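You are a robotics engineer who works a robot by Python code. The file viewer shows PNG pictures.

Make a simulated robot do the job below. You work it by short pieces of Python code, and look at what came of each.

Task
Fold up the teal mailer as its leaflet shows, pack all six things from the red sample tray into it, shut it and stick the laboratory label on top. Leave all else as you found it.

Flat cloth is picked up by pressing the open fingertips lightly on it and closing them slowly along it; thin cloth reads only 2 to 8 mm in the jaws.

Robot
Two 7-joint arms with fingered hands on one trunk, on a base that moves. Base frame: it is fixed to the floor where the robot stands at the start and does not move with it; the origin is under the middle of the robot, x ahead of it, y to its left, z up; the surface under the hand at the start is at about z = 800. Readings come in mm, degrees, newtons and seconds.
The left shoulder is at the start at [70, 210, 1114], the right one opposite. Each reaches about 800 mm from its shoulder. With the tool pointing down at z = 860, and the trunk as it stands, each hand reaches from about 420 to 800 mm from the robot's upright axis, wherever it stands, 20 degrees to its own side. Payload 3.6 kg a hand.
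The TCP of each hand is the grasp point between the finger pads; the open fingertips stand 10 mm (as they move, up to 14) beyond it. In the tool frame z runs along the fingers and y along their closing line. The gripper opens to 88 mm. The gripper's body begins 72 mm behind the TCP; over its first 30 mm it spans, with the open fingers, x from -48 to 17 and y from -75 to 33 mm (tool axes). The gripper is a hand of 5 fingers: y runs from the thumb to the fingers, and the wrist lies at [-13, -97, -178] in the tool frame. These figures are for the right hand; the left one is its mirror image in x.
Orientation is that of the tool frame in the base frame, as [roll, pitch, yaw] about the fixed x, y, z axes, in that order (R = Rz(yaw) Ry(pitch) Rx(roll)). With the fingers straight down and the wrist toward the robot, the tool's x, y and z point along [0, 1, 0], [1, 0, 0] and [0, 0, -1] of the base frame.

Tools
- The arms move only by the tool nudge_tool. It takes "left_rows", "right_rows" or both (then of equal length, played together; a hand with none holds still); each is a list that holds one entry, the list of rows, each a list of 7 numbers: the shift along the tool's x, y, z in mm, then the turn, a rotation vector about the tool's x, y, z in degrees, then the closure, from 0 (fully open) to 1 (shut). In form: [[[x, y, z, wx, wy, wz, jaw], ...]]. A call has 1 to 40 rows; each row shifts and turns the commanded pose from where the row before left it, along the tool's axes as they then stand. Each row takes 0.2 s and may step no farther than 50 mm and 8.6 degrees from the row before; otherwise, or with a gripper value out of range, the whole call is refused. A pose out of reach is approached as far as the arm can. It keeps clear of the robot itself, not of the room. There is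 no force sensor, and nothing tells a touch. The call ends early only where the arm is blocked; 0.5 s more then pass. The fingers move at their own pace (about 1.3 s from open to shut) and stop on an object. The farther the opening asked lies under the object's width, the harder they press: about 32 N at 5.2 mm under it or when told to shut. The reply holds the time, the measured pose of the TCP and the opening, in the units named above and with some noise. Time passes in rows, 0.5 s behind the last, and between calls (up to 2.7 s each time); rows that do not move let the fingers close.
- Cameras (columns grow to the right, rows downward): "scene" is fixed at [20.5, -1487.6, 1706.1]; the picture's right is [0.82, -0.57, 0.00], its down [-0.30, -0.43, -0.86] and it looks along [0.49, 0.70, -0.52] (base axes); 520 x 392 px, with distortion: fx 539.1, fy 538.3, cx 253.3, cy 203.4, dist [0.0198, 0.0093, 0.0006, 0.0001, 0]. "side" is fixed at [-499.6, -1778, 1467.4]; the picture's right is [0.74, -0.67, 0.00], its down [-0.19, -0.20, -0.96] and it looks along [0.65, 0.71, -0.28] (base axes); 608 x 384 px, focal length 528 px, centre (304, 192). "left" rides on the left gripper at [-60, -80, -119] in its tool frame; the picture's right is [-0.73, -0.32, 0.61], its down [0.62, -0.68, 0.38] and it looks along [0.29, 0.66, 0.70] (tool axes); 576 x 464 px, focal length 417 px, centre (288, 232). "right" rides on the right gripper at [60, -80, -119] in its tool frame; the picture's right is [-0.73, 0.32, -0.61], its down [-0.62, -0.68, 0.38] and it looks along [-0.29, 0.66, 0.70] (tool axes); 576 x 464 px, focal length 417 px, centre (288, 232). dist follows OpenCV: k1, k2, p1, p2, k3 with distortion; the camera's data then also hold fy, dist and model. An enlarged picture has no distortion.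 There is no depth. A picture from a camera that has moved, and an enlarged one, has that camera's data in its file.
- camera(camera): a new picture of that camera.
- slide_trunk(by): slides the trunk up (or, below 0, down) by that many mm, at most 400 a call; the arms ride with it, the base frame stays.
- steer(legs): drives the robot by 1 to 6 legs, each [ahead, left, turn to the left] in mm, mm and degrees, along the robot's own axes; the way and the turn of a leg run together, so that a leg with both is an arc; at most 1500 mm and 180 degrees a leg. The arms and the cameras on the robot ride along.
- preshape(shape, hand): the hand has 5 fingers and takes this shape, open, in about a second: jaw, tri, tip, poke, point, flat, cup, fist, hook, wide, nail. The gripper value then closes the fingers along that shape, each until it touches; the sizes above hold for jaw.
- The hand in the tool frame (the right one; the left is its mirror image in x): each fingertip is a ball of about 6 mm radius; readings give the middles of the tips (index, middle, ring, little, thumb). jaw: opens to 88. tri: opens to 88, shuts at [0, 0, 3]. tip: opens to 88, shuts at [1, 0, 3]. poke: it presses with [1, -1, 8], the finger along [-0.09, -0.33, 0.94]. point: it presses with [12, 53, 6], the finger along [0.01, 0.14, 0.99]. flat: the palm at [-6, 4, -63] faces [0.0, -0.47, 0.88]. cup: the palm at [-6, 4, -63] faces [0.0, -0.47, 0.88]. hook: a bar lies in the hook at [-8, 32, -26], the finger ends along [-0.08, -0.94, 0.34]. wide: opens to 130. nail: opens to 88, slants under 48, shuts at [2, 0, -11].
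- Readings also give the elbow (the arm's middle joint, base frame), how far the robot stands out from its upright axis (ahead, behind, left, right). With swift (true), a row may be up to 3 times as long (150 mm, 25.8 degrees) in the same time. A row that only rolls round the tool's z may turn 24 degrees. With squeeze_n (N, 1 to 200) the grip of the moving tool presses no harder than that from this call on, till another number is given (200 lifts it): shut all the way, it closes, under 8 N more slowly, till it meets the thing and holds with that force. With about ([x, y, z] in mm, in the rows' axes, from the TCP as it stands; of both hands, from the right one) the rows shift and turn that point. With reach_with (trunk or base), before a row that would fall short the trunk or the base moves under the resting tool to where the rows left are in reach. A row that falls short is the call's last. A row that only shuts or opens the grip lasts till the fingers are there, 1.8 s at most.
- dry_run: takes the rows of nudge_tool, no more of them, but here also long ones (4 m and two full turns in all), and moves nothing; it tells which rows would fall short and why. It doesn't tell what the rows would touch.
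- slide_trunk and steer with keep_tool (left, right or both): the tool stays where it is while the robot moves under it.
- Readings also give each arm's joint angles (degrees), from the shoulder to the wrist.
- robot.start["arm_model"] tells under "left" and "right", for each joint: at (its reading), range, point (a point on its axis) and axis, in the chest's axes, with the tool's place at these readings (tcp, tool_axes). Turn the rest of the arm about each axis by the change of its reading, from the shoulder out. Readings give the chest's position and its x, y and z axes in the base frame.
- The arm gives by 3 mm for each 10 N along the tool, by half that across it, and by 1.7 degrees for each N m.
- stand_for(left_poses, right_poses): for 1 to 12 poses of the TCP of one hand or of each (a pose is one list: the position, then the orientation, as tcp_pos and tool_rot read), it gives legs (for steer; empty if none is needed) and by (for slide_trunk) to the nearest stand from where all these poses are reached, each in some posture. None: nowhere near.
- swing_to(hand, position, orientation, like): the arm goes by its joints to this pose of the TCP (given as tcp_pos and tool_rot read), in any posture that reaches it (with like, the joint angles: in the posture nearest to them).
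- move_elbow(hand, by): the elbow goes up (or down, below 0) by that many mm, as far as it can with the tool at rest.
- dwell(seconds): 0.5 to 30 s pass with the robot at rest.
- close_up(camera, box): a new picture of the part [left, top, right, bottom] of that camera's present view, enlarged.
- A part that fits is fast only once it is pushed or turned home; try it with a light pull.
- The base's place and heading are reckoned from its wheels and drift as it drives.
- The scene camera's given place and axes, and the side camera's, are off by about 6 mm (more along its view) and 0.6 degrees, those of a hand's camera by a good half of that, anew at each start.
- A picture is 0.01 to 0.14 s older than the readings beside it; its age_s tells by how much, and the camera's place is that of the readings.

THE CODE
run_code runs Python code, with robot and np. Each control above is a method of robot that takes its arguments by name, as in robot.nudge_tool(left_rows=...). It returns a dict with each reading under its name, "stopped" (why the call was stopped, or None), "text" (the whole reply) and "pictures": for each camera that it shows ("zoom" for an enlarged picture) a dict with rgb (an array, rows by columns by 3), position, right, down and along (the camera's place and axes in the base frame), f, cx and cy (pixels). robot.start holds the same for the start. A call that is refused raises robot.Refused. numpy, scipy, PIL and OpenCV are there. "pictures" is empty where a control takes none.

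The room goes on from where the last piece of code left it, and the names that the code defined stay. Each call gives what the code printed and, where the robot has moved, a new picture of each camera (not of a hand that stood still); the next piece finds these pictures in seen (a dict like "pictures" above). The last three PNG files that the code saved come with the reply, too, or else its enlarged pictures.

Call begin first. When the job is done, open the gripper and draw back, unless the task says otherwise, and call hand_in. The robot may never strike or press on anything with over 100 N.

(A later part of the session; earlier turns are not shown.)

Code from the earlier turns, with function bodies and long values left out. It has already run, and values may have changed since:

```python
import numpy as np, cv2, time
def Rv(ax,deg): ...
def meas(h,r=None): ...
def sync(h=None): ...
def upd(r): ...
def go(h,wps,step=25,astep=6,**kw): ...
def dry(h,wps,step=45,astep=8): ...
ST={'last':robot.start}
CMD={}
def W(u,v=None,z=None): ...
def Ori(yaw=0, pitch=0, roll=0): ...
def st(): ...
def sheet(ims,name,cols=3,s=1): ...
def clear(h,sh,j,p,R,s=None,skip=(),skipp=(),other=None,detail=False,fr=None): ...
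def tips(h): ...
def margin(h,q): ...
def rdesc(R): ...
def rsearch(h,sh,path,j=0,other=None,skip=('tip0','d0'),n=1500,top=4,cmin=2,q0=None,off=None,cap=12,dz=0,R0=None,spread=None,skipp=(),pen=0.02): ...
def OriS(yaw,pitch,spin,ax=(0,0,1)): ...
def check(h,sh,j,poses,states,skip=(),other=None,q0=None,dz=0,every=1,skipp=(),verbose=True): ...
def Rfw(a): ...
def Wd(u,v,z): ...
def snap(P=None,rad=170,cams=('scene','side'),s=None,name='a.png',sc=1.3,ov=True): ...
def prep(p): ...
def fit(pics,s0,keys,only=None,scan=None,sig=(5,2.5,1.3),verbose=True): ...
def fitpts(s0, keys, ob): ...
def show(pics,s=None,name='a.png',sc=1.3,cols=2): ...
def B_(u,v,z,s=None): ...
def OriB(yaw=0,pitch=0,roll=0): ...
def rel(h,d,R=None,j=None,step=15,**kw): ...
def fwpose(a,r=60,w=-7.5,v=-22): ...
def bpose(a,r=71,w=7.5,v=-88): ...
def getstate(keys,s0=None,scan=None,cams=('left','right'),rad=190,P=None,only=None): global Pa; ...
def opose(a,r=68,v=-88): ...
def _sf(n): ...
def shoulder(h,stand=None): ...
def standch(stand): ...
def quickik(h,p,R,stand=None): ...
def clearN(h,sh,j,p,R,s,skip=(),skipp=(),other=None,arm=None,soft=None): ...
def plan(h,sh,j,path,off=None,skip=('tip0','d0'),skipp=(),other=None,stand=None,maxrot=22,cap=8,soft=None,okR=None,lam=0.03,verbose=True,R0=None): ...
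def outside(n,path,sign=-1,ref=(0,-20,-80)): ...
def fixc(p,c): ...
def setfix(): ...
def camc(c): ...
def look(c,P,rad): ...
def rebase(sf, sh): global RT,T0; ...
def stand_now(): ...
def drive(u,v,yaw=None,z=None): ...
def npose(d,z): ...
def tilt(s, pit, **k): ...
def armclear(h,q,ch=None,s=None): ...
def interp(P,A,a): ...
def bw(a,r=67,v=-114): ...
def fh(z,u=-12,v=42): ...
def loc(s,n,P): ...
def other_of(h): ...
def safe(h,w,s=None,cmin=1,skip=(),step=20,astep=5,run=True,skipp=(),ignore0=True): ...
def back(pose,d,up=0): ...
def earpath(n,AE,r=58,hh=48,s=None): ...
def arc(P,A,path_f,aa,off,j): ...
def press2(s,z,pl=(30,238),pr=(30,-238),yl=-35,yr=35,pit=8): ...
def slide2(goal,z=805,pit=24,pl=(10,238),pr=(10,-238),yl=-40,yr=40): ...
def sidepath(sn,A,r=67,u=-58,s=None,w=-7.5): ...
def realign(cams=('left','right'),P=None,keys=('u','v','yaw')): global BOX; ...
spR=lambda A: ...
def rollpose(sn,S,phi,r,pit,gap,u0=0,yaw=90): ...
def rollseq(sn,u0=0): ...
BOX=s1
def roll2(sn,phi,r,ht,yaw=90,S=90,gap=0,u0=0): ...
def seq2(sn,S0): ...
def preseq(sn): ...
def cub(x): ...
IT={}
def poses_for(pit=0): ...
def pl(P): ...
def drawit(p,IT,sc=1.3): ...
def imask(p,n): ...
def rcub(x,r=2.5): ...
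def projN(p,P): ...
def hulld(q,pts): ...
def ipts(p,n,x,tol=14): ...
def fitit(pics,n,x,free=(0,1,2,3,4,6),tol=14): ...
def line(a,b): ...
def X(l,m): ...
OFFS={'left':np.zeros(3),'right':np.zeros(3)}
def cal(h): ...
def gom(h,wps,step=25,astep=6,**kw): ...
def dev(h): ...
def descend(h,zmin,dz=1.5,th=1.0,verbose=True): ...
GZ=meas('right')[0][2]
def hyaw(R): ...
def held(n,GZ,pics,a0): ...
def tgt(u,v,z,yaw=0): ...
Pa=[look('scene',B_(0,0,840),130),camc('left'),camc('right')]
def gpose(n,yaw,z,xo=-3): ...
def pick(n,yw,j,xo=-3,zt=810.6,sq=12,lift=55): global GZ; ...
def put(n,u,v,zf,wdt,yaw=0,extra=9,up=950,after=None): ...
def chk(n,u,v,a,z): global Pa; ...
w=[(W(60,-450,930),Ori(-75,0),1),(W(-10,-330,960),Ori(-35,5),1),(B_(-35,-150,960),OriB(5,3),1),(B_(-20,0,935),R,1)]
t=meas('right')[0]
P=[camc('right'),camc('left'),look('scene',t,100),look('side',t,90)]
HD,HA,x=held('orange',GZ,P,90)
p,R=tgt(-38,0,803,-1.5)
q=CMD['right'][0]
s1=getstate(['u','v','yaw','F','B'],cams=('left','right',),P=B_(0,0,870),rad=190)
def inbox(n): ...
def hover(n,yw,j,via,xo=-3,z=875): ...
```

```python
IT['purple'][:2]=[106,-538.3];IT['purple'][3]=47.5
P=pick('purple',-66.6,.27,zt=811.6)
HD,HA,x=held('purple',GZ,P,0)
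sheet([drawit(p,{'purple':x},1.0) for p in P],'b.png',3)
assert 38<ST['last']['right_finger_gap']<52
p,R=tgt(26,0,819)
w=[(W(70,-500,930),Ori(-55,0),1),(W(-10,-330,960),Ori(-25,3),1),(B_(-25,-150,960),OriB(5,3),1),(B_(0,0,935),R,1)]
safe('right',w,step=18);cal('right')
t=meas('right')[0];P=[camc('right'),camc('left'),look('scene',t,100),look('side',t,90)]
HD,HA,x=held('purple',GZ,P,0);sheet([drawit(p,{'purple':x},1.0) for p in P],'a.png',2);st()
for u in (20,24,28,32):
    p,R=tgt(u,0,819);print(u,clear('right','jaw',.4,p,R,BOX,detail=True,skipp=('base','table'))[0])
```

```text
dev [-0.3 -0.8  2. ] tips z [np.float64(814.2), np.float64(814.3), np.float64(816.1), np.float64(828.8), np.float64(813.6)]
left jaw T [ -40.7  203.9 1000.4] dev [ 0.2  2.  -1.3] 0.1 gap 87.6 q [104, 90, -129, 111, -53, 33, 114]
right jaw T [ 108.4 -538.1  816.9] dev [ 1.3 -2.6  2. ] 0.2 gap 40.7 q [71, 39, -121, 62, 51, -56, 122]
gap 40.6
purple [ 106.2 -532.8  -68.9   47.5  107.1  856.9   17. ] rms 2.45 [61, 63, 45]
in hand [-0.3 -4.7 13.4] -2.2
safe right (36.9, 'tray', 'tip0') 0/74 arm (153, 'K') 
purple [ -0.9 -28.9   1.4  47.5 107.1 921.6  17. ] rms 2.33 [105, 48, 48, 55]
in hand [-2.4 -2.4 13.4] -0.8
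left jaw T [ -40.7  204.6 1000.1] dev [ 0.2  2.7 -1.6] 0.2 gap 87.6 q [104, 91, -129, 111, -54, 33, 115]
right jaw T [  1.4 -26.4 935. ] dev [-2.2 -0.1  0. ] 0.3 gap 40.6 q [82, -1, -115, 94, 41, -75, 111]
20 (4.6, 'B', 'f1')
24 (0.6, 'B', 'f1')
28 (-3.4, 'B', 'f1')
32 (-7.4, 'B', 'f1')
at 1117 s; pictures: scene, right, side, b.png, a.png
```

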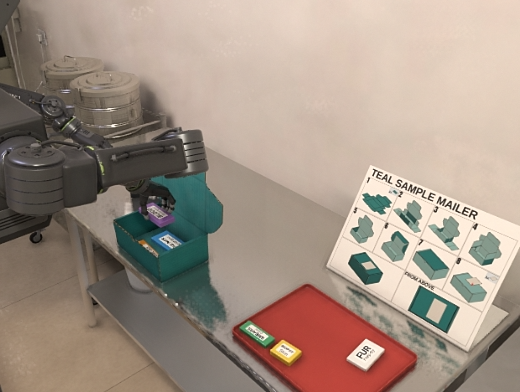

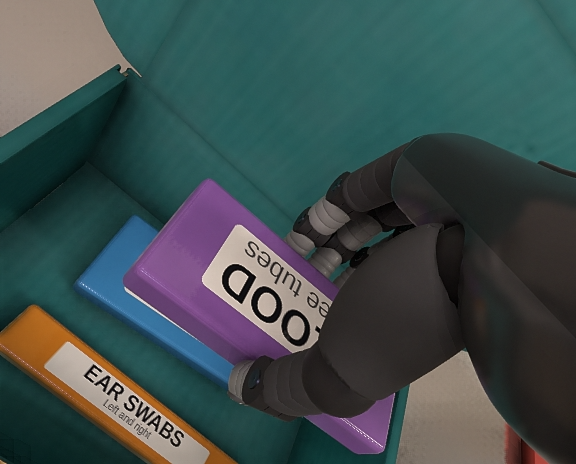

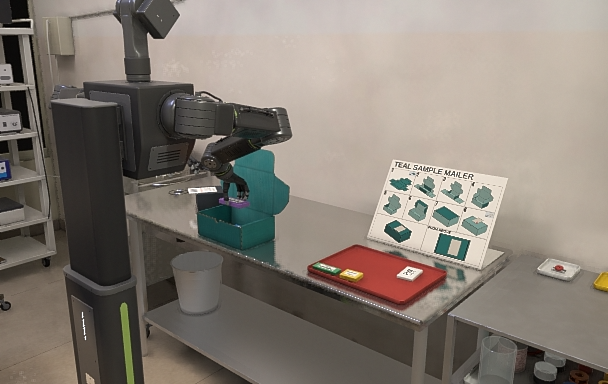

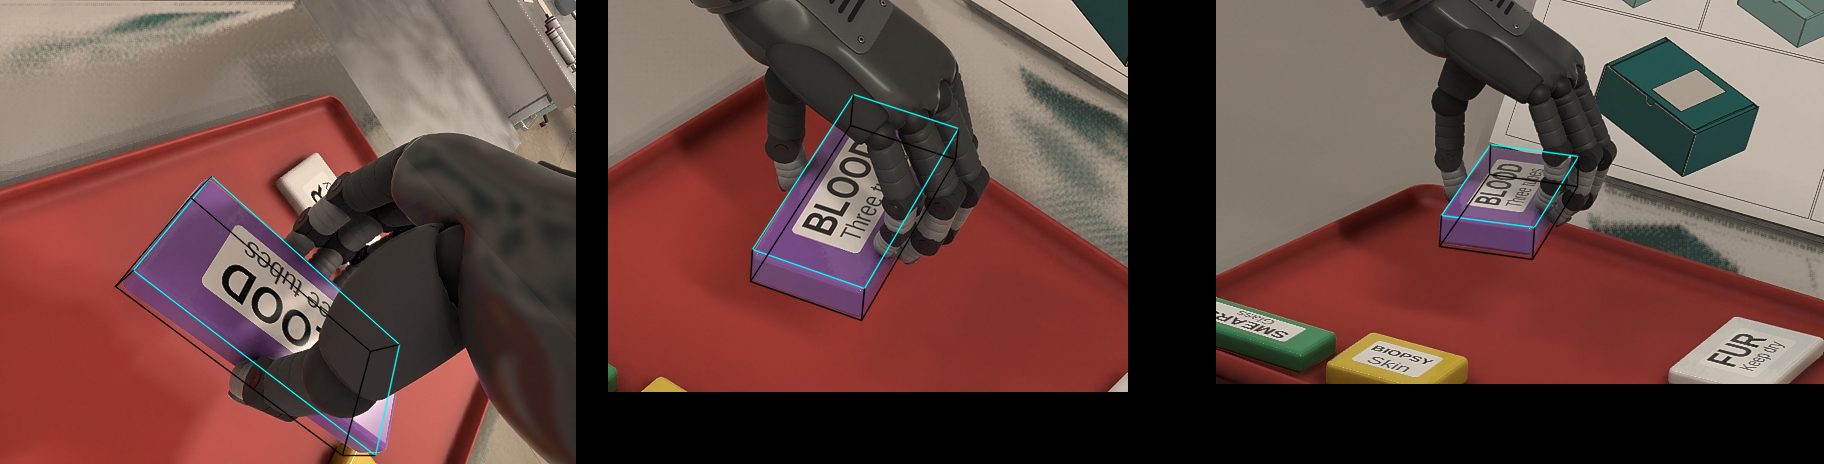

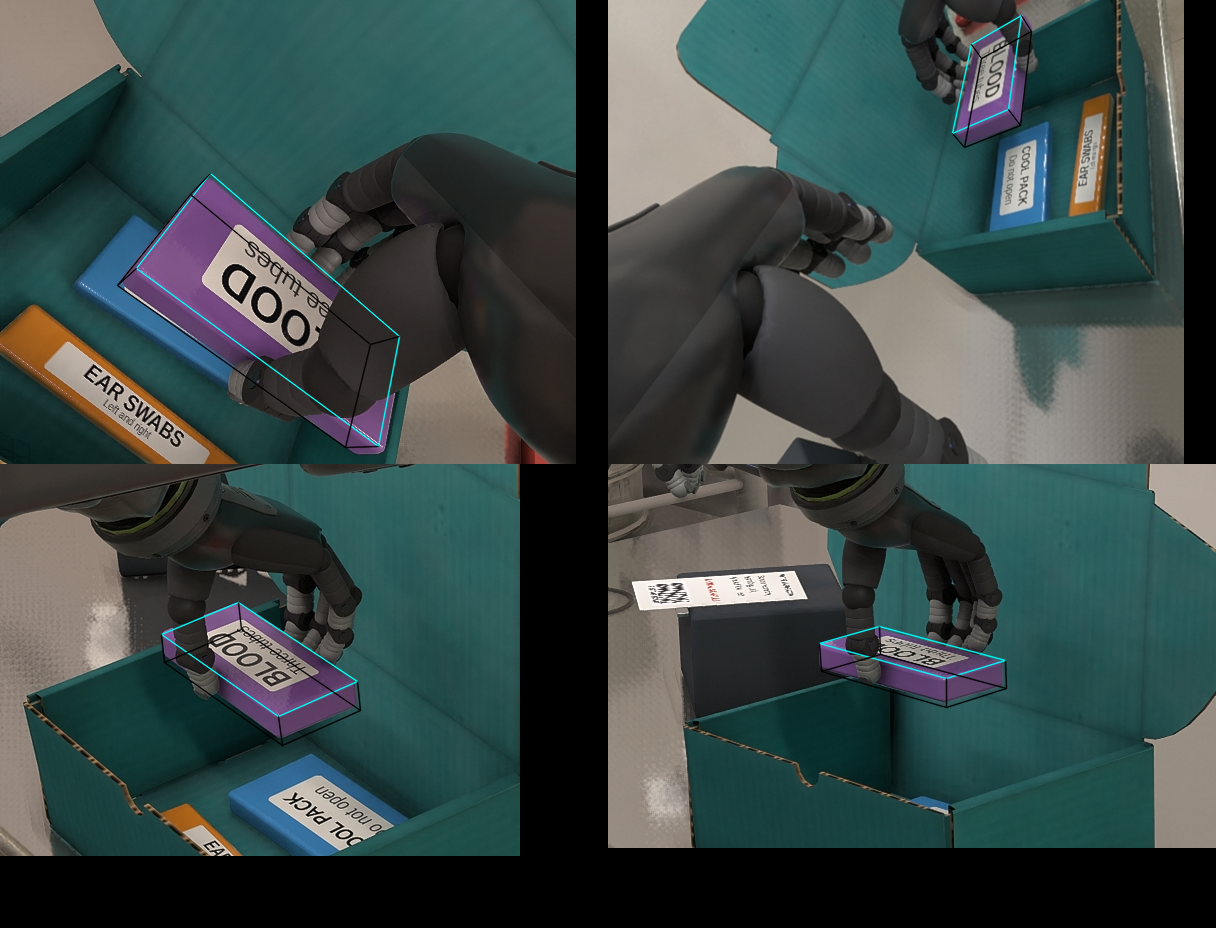

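```python
IT['purple'][3]=45.5
put('purple',24,0,818.5,44,extra=8)
chk('purple',24,0,0,818.5);print(inbox('purple'))
sheet([drawit(p,{n:IT[n] for n in ('blue','orange','purple')},1.0) for p in Pa],'b.png',3)
hover('white',-83,.25,[(B_(-25,-150,960),OriB(10,5),.25),(W(0,-330,950),Ori(-30,5),.25),(W(70,-560,920),Ori(-65,0),.25)])
```

```text
clear (0.6, 'B', 'f1') every row is in reach
descend [(np.float64(835.1), np.float64(1.5)), (np.float64(832.8), np.float64(0.5)), (np.float64(830.8), np.float64(-0.2)), (np.float64(830.7), np.float64(-0.2))]
left jaw T [ -40.8  204.7 1000.2] dev [ 0.1  2.7 -1.5] 0.2 gap 87.6 q [104, 90, -129, 111, -54, 33, 115]
right jaw T [ 31.4 -22.8 830.9] dev [ 0.3  0.1 -1.2] 0.2 gap 52.4 q [55, -2, -100, 71, 19, -70, 94]
purple [ 26.5 -26.5  -1.1  45.5 107.1 818.5  17. ] rms 1.5 [73, 75, 139]
[22.9  0.  -0.8]
safe right (36.0, 'tray', 'tip0') 84/85 arm (161, 'K') 
left jaw T [ -41.1  202.6 1001.1] dev [-0.1  0.6 -0.6] 0.1 gap 87.6 q [104, 91, -129, 111, -54, 34, 115]
right jaw T [ 131.1 -667.   874.5] dev [ 2.8 -1.2 -0.5] 0.6 gap 65.7 q [72, 39, -117, 36, 69, -56, 102]
white [ 125.7 -667.6  -83.1   49.3   78.3  804.    10. ] rms 0.63 [108]
at 1138 s; pictures: scene, right, side, b.png, a.png
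```

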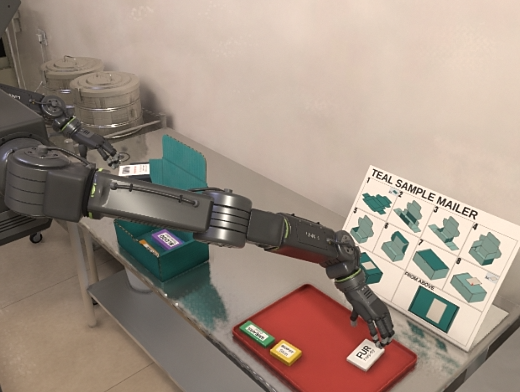

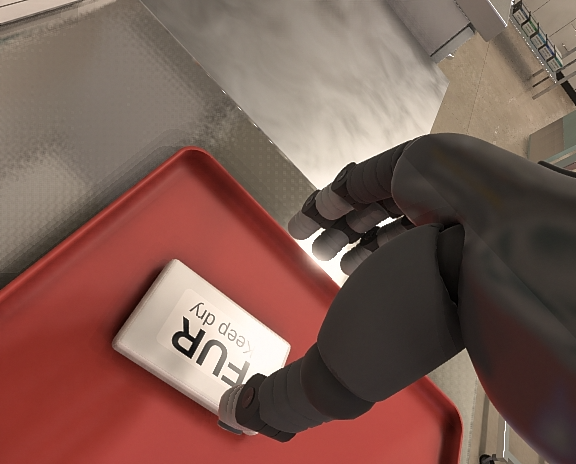

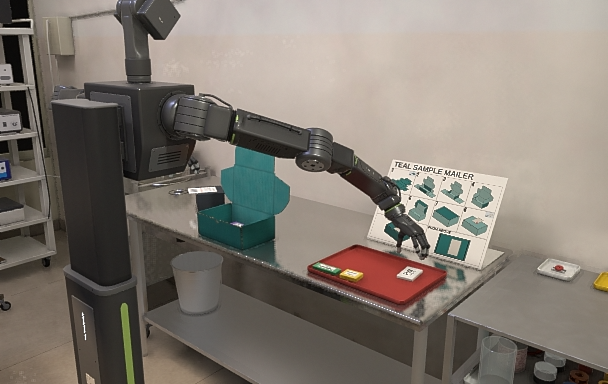

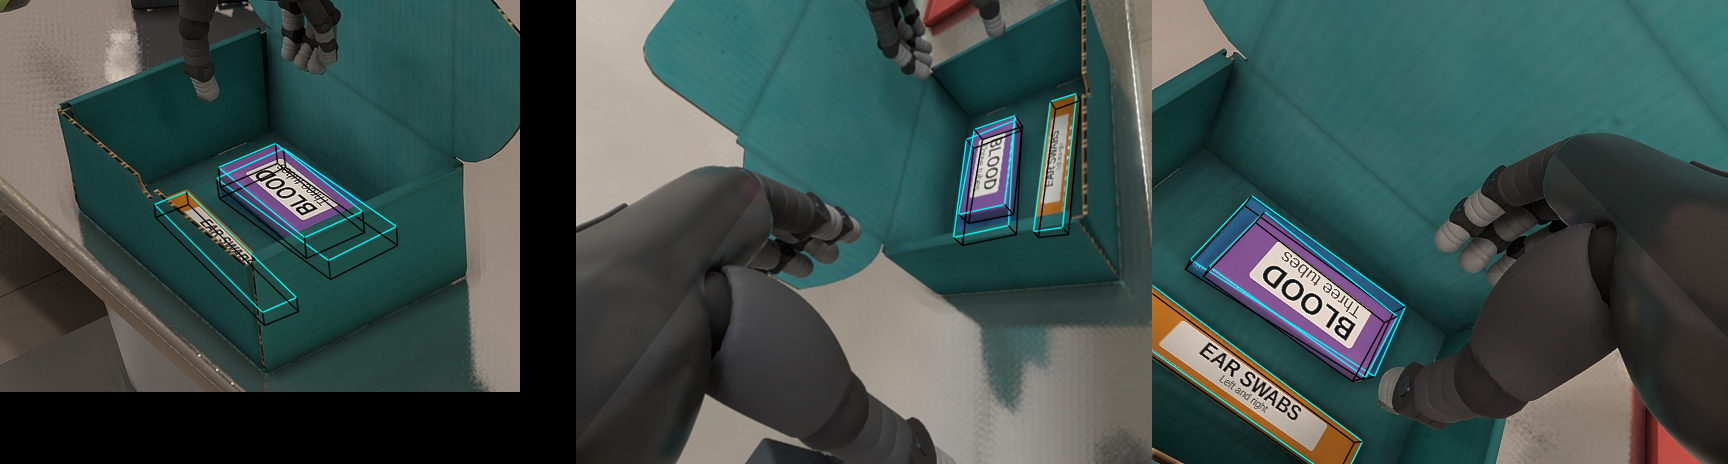

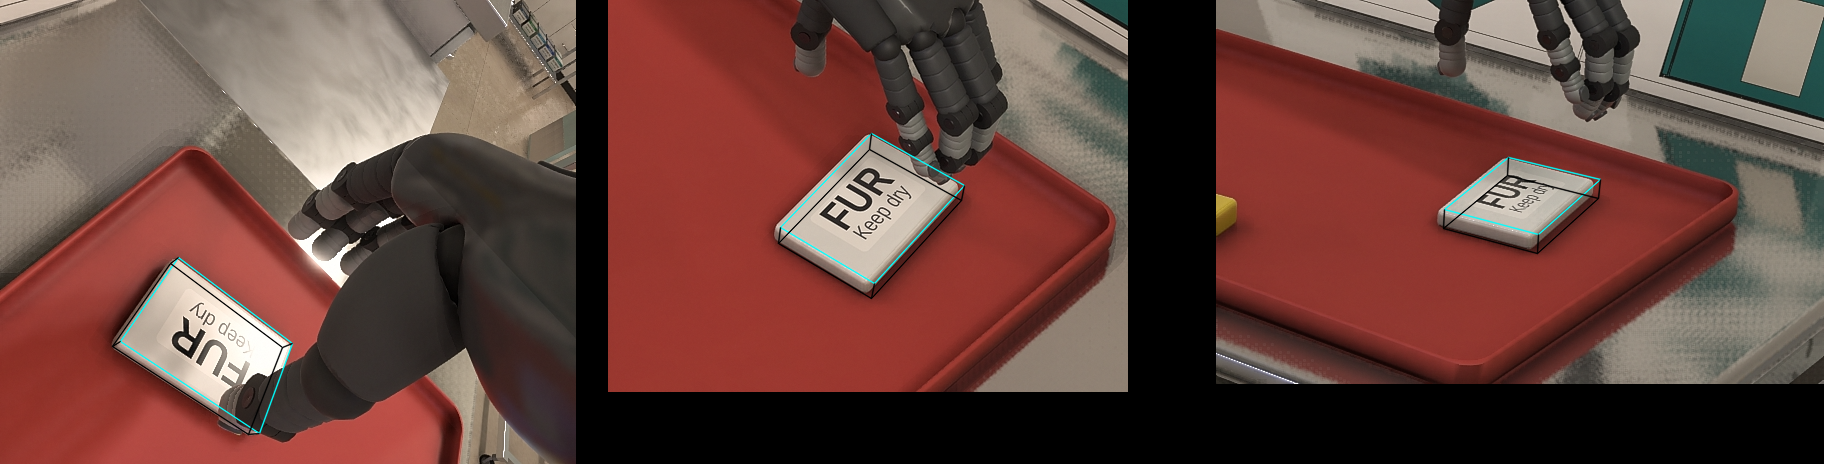

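```python
upd(robot.slide_trunk(by=-30,keep_tool='both'));upd(robot.dwell(seconds=.5));sync();st();print(stand_now())
def pick2(n,yw,j,xo=-3,sq=12,lift=55,up=0.8):
    global GZ
    p,R=gpose(n,yw,812.5,xo)
    gom('right',[(p+[0,0,22],R,j,12),(p+[0,0,10],R,j,4)]);cal('right')
    gom('right',[(p+[0,0,3],R,j,3)]);descend('right',809,1.2,1.6);zc=meas('right')[0][2];print('tips z',[float(round(t[2],1)) for t in tips('right')])
    go('right',[(CMD['right'][0]+[0,0,dev('right')[2]+up],None,None)]);print('z',zc,'->',meas('right')[0][2])
    go('right',[(None,None,1.0)],squeeze_n=sq);upd(robot.dwell(seconds=.6));st();GZ=meas('right')[0][2]
    p=CMD['right'][0];go('right',[(p+[0,0,12],None,None,4),(p+[0,0,lift],None,None,12)]);upd(robot.dwell(seconds=.5));print('gap',ST['last']['right_finger_gap'])
    t=meas('right')[0];P=[camc('right'),look('scene',t,80),look('side',t,70)];return P
OFFS['right']=np.zeros(3)
IT['white'][:2]=[125.3,-666.6]
P=pick2('white',-83,.25)
HD,HA,x=held('white',GZ,P[:1],0)
sheet([drawit(p,{'white':x},1.0) for p in P],'b.png',3)
```

```text
left jaw T [ -41.   202.6 1001.2] dev [0. 0. 0.] 0.0 gap 87.6 q [110, 93, -129, 113, -58, 38, 121]
right jaw T [ 131.1 -667.1  874.4] dev [0. 0. 0.] 0.0 gap 65.7 q [77, 43, -117, 44, 67, -60, 104]
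[-450.6 -132.9 1265.1    0.4]
descend [(np.float64(814.1), np.float64(-0.2)), (np.float64(813.8), np.float64(0.7)), (np.float64(814.1), np.float64(2.2))]
tips z [810.2, 810.9, 814.2, 827.4, 810.6]
z 814.1 -> 815.9
left jaw T [ -39.4  202.9 1002.1] dev [1.5 0.3 0.9] 0.0 gap 87.6 q [110, 93, -129, 113, -58, 39, 121]
right jaw T [ 129.6 -666.4  815.8] dev [1.  0.7 1.2] 0.2 gap 43.6 q [64, 29, -113, 14, 76, -51, 91]
gap 43.4
white [ 126.5 -668.3  -85.2   49.3   78.3  857.4   10. ] rms 1.05 [58]
in hand [-3.4  1.3 12.3] -1.9
at 1150 s; pictures: scene, right, side, b.png
```

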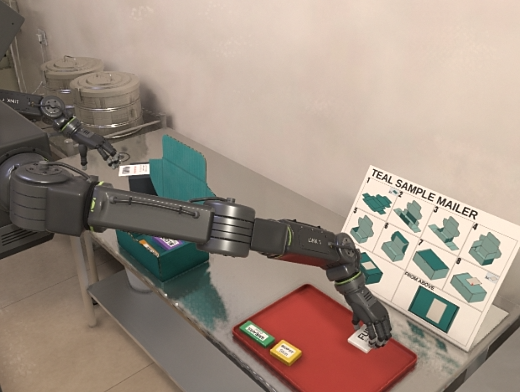

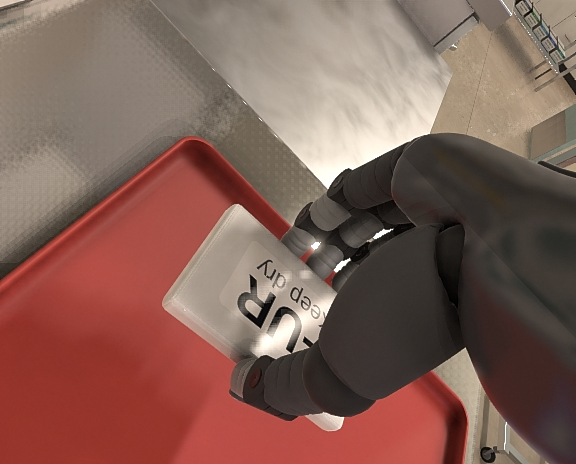

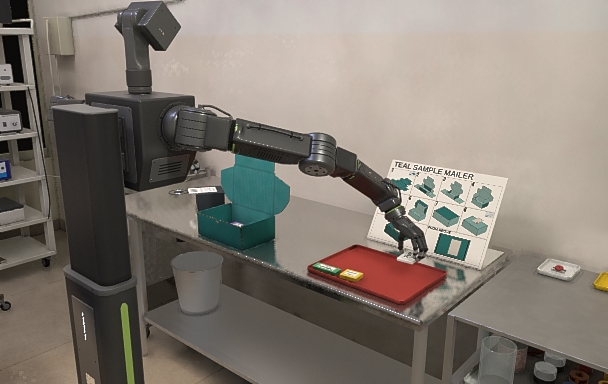

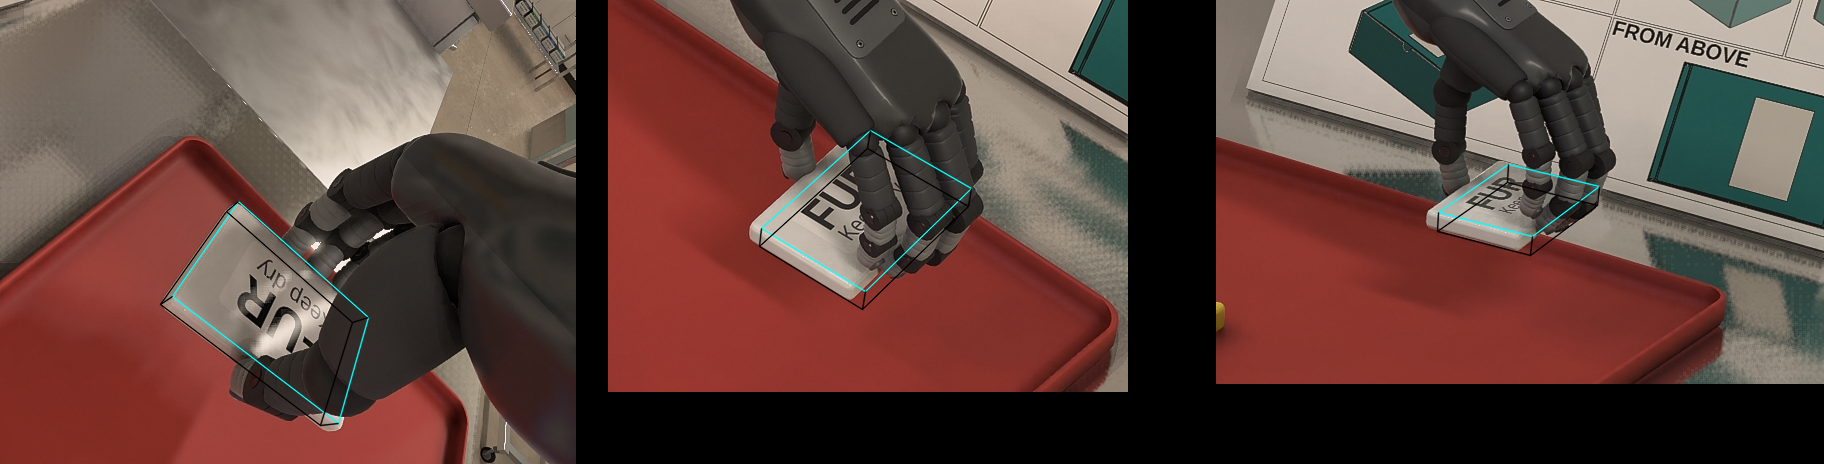

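```python
go('right',[(W(80,-580,890),Ori(-70,0),1)],12,4)
upd(robot.slide_trunk(by=30,keep_tool='both'));upd(robot.dwell(seconds=.5));sync();print(ST['last']['right_finger_gap'])
p,R=tgt(22,25,835.5)
w=[(W(50,-500,910),Ori(-55,0),1),(W(-10,-330,945),Ori(-25,2),1),(B_(-25,-150,950),OriB(5,2),1),(B_(0,10,935),R,1)]
safe('right',w,step=14,astep=4);cal('right');st()
assert 40<ST['last']['right_finger_gap']<52
s1=getstate(['u','v','yaw'],cams=('left','right',),P=B_(0,0,870),rad=190);BOX.update(s1)
t=meas('right')[0];P=[camc('right'),camc('left'),look('scene',t,100),look('side',t,90)]
HD,HA,x=held('white',GZ,P,0);sheet([drawit(p,{'white':x},1.0) for p in P],'a.png',2)
IT['purple']=fitit(P[:2],'purple',IT['purple'],free=(0,1,2));print(inbox('purple'))
```

```text
43.3
safe right (45.6, 'L', 'f1') 74/75 arm (153, 'K') 
left jaw T [ -40.   204.2 1000.3] dev [-0.4  1.  -1.9] 0.1 gap 87.6 q [109, 91, -134, 111, -54, 33, 115]
right jaw T [  3.  -16.4 934.5] dev [-0.7 -0.1 -0.5] 0.6 gap 42.5 q [81, -3, -114, 92, 40, -76, 111]
{'u': 5.09, 'v': -26.84, 'yaw': -0.3} 2007
white [  0.9 -17.4  -2.5  49.3  78.3 922.2  10. ] rms 3.17 [58, 35, 51, 46]
in hand [-1.  -2.3 12.3] -4.1
purple [ 27.5 -26.4  -1.1  45.5 107.1 818.5  17. ] rms 1.26 [89, 75]
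[22.4  0.6 -0.8]
at 1166 s; pictures: scene, right, side, a.png
```

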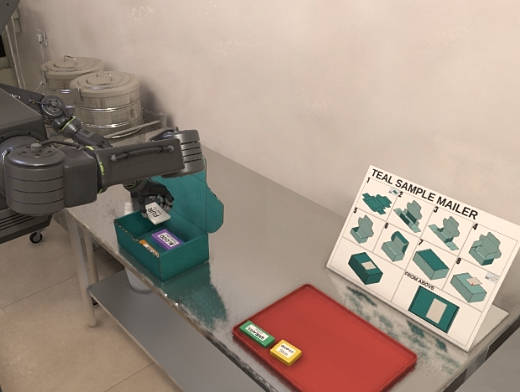

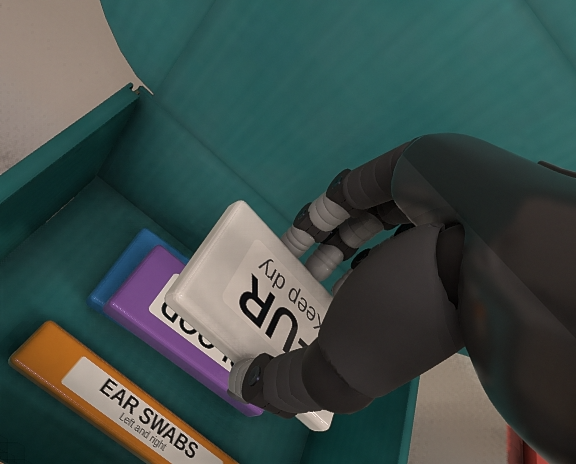

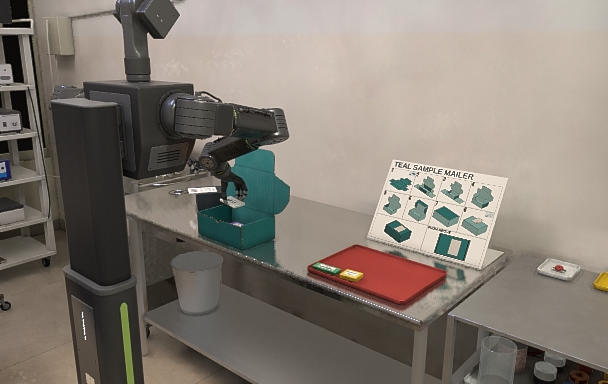

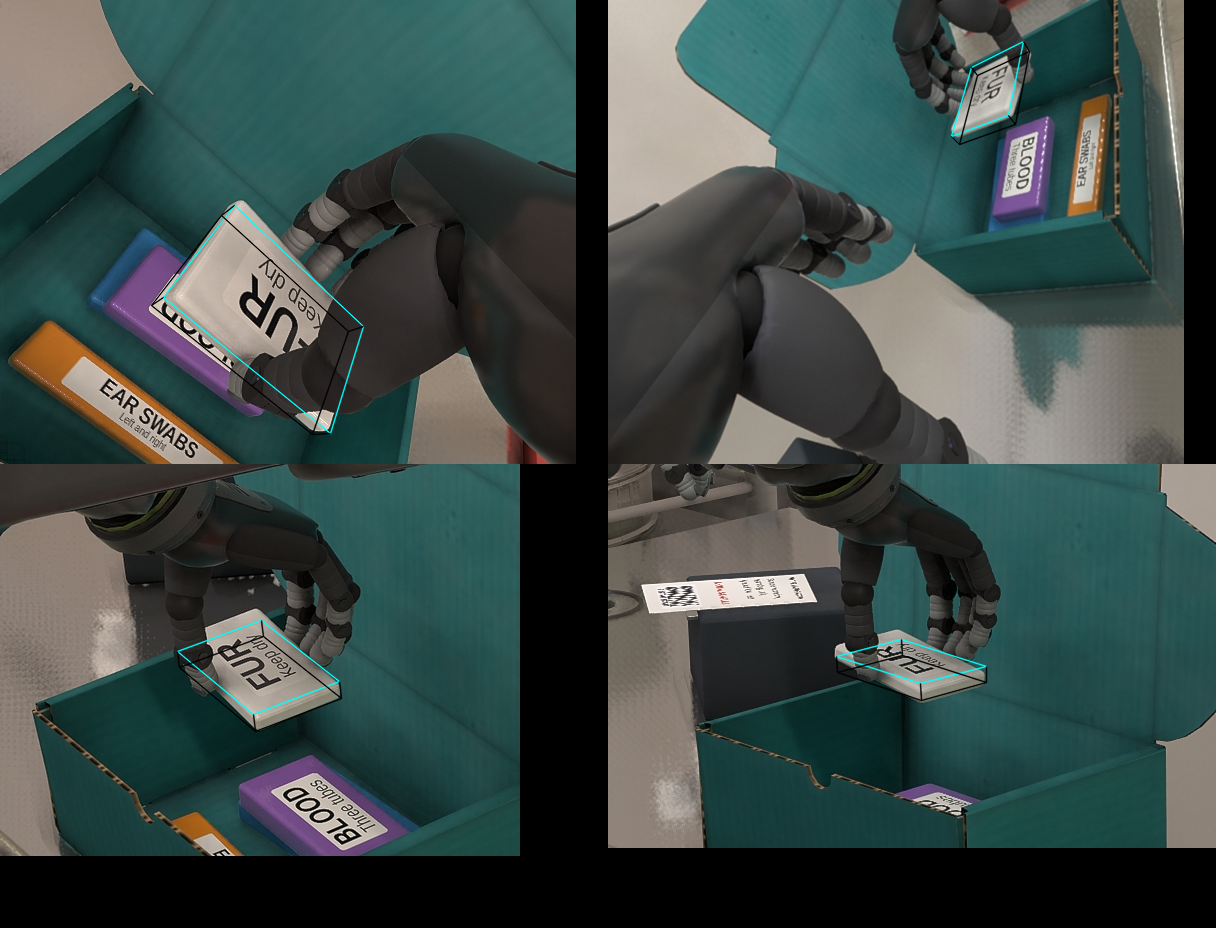

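```python
HD[2]=11.5;HA=-3
put('white',22,30,835.5,48,extra=8)
chk('white',22,30,0,835.5);print(inbox('white'))
sheet([drawit(p,{n:IT[n] for n in ('white',)},1.0) for p in Pa],'b.png',3)
hover('green',4.5,.47,[(B_(-25,-150,960),OriB(10,5),.47),(W(-10,-380,940),Ori(5,3),.47)])
```

```text
clear (3.5, 'B', 'f1') every row is in reach
descend [(np.float64(850.7), np.float64(2.0)), (np.float64(849.1), np.float64(1.7)), (np.float64(849.1), np.float64(3.0))]
left jaw T [ -40.   204.2 1000.3] dev [-0.4  1.  -1.9] 0.1 gap 87.6 q [109, 91, -134, 111, -54, 33, 115]
right jaw T [ 30.4   3.5 846.8] dev [ 1.4 -0.1  0.6] 0.4 gap 56.7 q [53, -5, -95, 69, 17, -72, 88]
white [ 25.5   2.1   0.3  49.3  78.3 835.5  10. ] rms 1.6 [67, 61, 111]
[20.3 29.   0.6]
safe right (36.0, 'tray', 'tip0') 55/56 arm (160, 'K') 
left jaw T [ -41.5  202.8 1003.2] dev [-1.8 -0.3  1. ] 0.1 gap 87.6 q [108, 91, -134, 111, -53, 33, 115]
right jaw T [ -18.6 -460.6  874.2] dev [-1.9 -1.8 -0.8] 0.4 gap 47.5 q [75, 73, -122, 112, 11, -33, 87]
green [ -14.6 -461.7  -85.5   84.7   30.9  804.    13. ] rms 0.52 [64]
at 1182 s; pictures: scene, right, side, b.png, a.png
```

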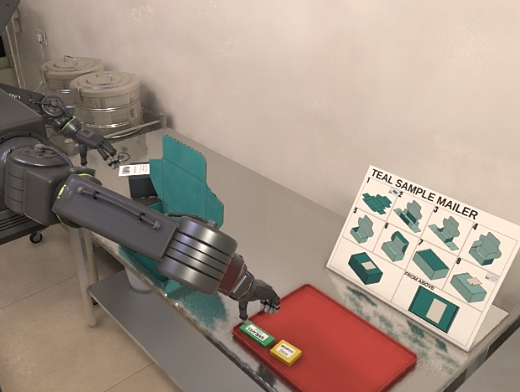

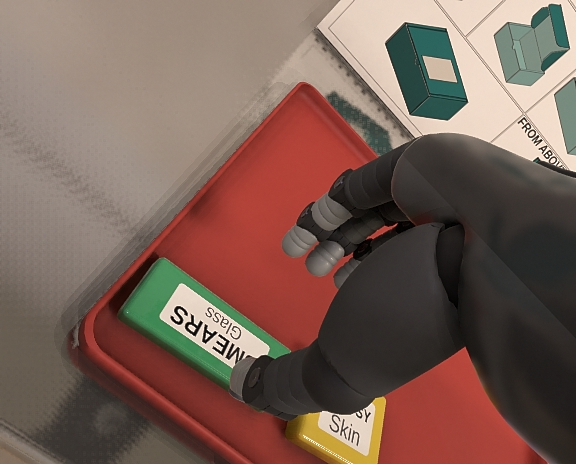

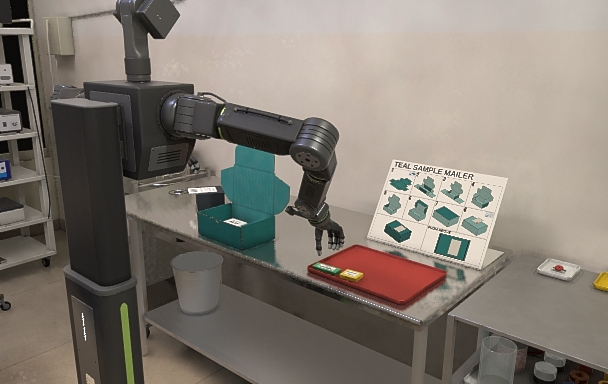

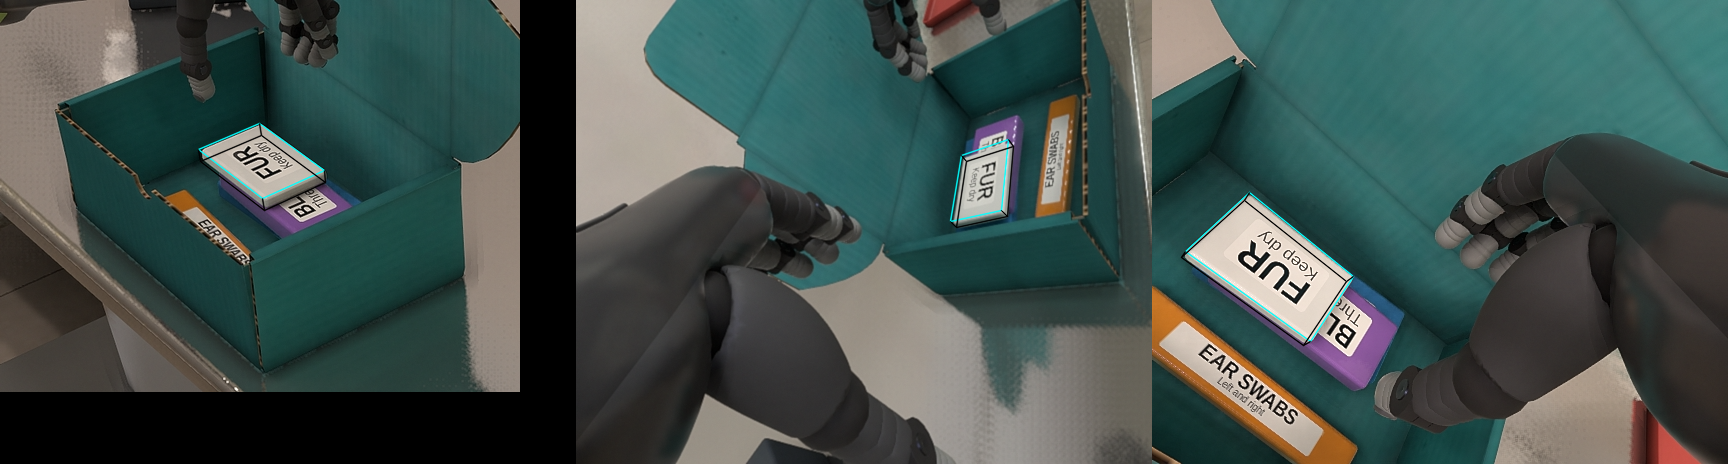

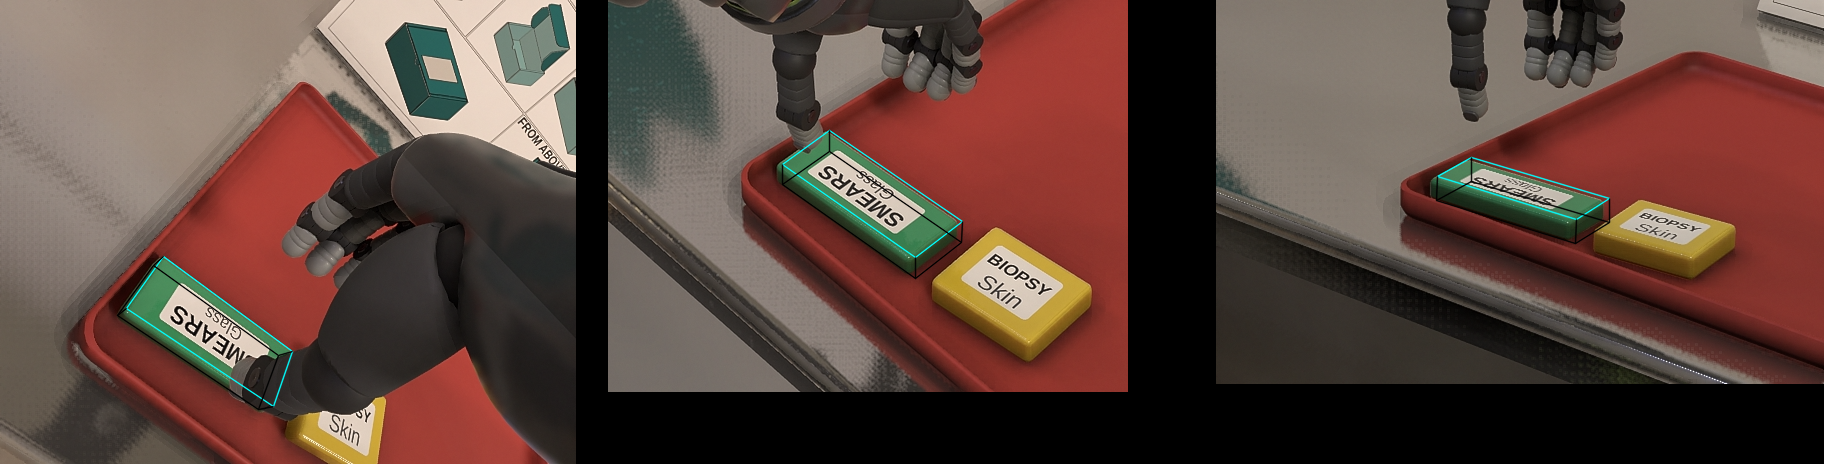

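```python
IT['green'][:2]=[-12.3,-461]
P=pick2('green',4.5,.47,sq=10,up=0.3)
HD,HA,x=held('green',GZ,P[:1],-90)
sheet([drawit(p,{'green':x},1.0) for p in P],'b.png',3)
assert 22<ST['last']['right_finger_gap']<36
p,R=tgt(21,24,845.5)
w=[(W(-10,-380,930),Ori(5,2),1),(B_(-25,-150,950),OriB(5,2),1),(B_(0,10,935),R,1)]
safe('right',w,step=14,astep=4);cal('right');st()
t=meas('right')[0];P=[camc('right'),camc('left'),look('scene',t,100),look('side',t,90)]
HD,HA,x=held('green',GZ,P,-90);sheet([drawit(p,{'green':x},1.0) for p in P],'a.png',2)
```

```text
descend [(np.float64(816.3), np.float64(2.0))]
tips z [812.8, 813.1, 816.6, 825.9, 812.4]
z 816.3 -> 818.0
left jaw T [ -41.4  202.9 1003.1] dev [-1.8 -0.2  0.9] 0.1 gap 87.6 q [108, 91, -134, 111, -53, 33, 115]
right jaw T [ -11.1 -457.9  818.7] dev [ 0.5  0.9 -0.3] 0.4 gap 28.1 q [64, 66, -117, 101, 1, -30, 97]
gap 27.7
green [ -14.  -463.6  -89.2   84.7   30.9  858.3   13. ] rms 1.52 [74]
in hand [-4.9 -1.9 15.2] -3.6
safe right (39.3, 'tray', 'tip0') 0/60 arm (154, 'K') 
left jaw T [ -40.7  203.5 1001.4] dev [-1.1  0.4 -0.8] 0.1 gap 87.6 q [108, 90, -134, 111, -53, 33, 114]
right jaw T [  5.7 -15.3 936.8] dev [0.6 1.5 1.8] 0.7 gap 27.0 q [80, -1, -113, 92, 39, -75, 108]
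green [  3.5 -18.5 -94.4  84.7  30.9 921.6  13. ] rms 2.68 [48, 36, 57, 48]
in hand [-3.2 -2.4 15.2] -7.9
at 1199 s; pictures: scene, right, side, b.png, a.png
```

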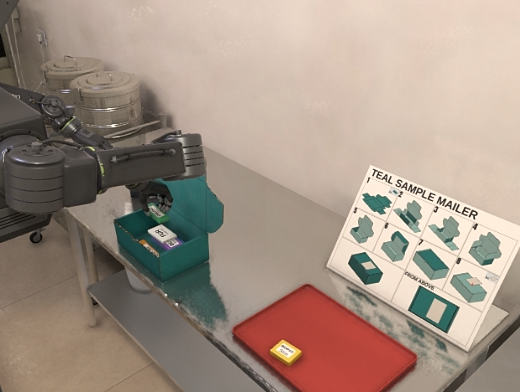

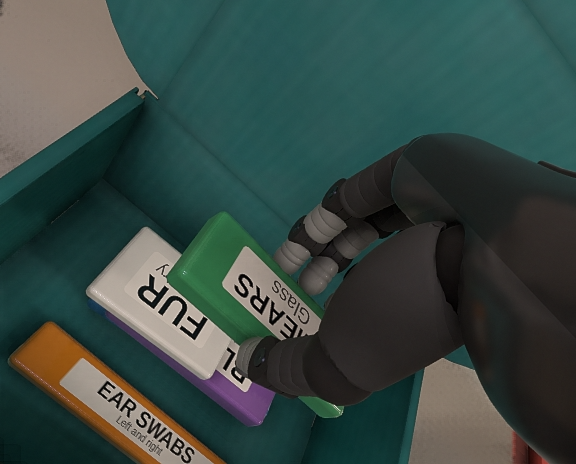

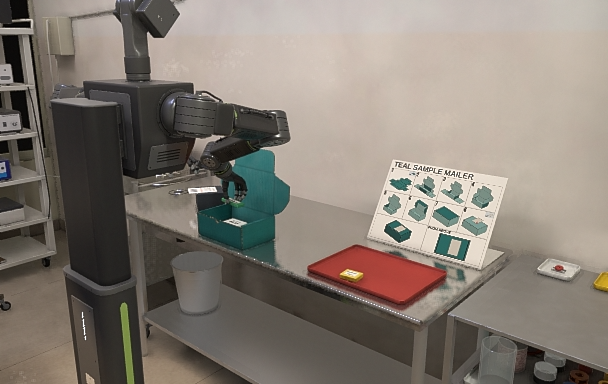

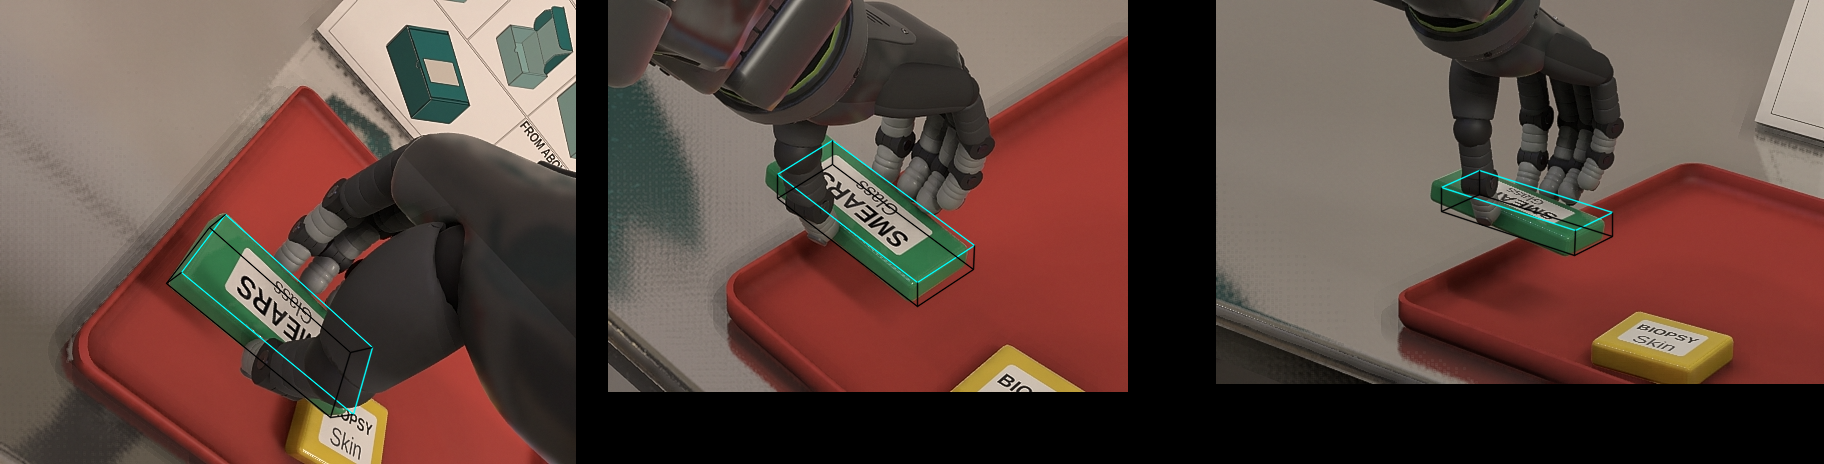

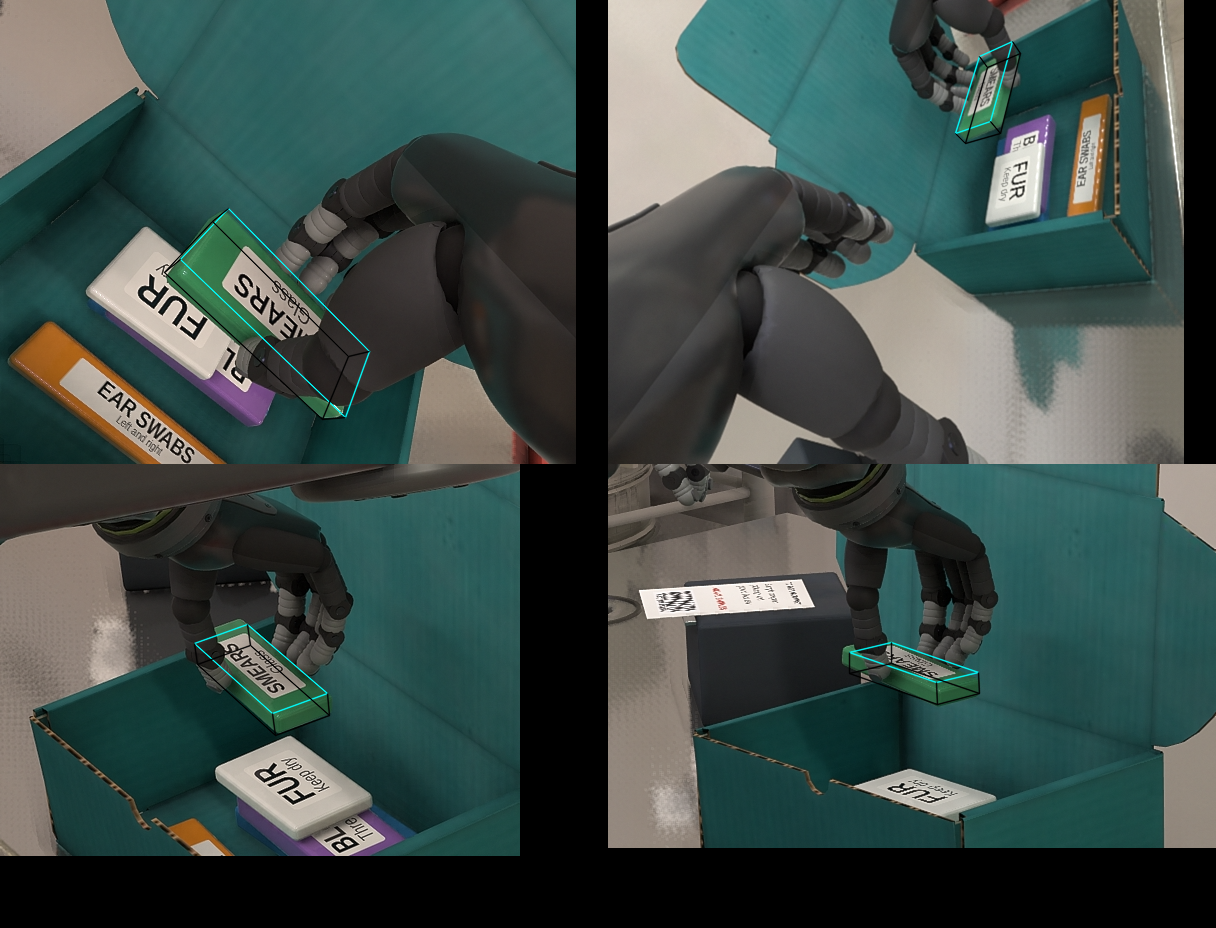

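```python
HD[2]=14;HA=-6
put('green',21,33,845.5,31,extra=9)
chk('green',21,33,-90,845.5);print(inbox('green'))
IT['white']=fitit(Pa,'white',IT['white'],free=(0,1,2),tol=8);print(inbox('white'))
sheet([drawit(p,{n:IT[n] for n in ('green',)},1.0) for p in Pa],'b.png',3)
hover('yellow',6.7,.32,[(B_(-25,-150,960),OriB(10,5),.32),(W(-10,-420,940),Ori(5,3),.32)],xo=-2)
```

```text
clear (7.1, 'L', 'f1') every row is in reach
descend [(np.float64(862.4), np.float64(1.2)), (np.float64(860.7), np.float64(0.8)), (np.float64(860.6), np.float64(2.0)), (np.float64(862.1), np.float64(3.6))]
left jaw T [ -41.1  203.  1002.6] dev [-1.5 -0.1  0.4] 0.1 gap 87.6 q [108, 91, -134, 111, -54, 33, 115]
right jaw T [ 27.2   9.3 859.6] dev [0.2 0.8 1.3] 0.2 gap 40.4 q [55, -4, -96, 72, 19, -71, 87]
green [ 23.   10.8 -94.5  84.7  30.9 845.5  13. ] rms 1.83 [38, 45, 44]
[ 17.7  37.7 -94.2]
white [ 26.7   1.5  -0.   49.3  78.3 835.5  10. ] rms 1.63 [53, 13]
[21.5 28.4  0.3]
safe right (36.0, 'tray', 'tip0') 65/66 arm (160, 'K') 
left jaw T [ -41.   202.2 1002.1] dev [-1.4 -0.9 -0.1] 0.1 gap 87.6 q [108, 90, -134, 110, -53, 33, 114]
right jaw T [  -5.6 -544.   874.2] dev [ 0.5  1.6 -0.8] 0.3 gap 60.8 q [79, 78, -125, 99, 26, -16, 67]
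yellow [  -4.4 -548.6  -82.4   54.    43.4  804.    14. ] rms 1.07 [95]
at 1217 s; pictures: scene, right, side, b.png, a.png
```

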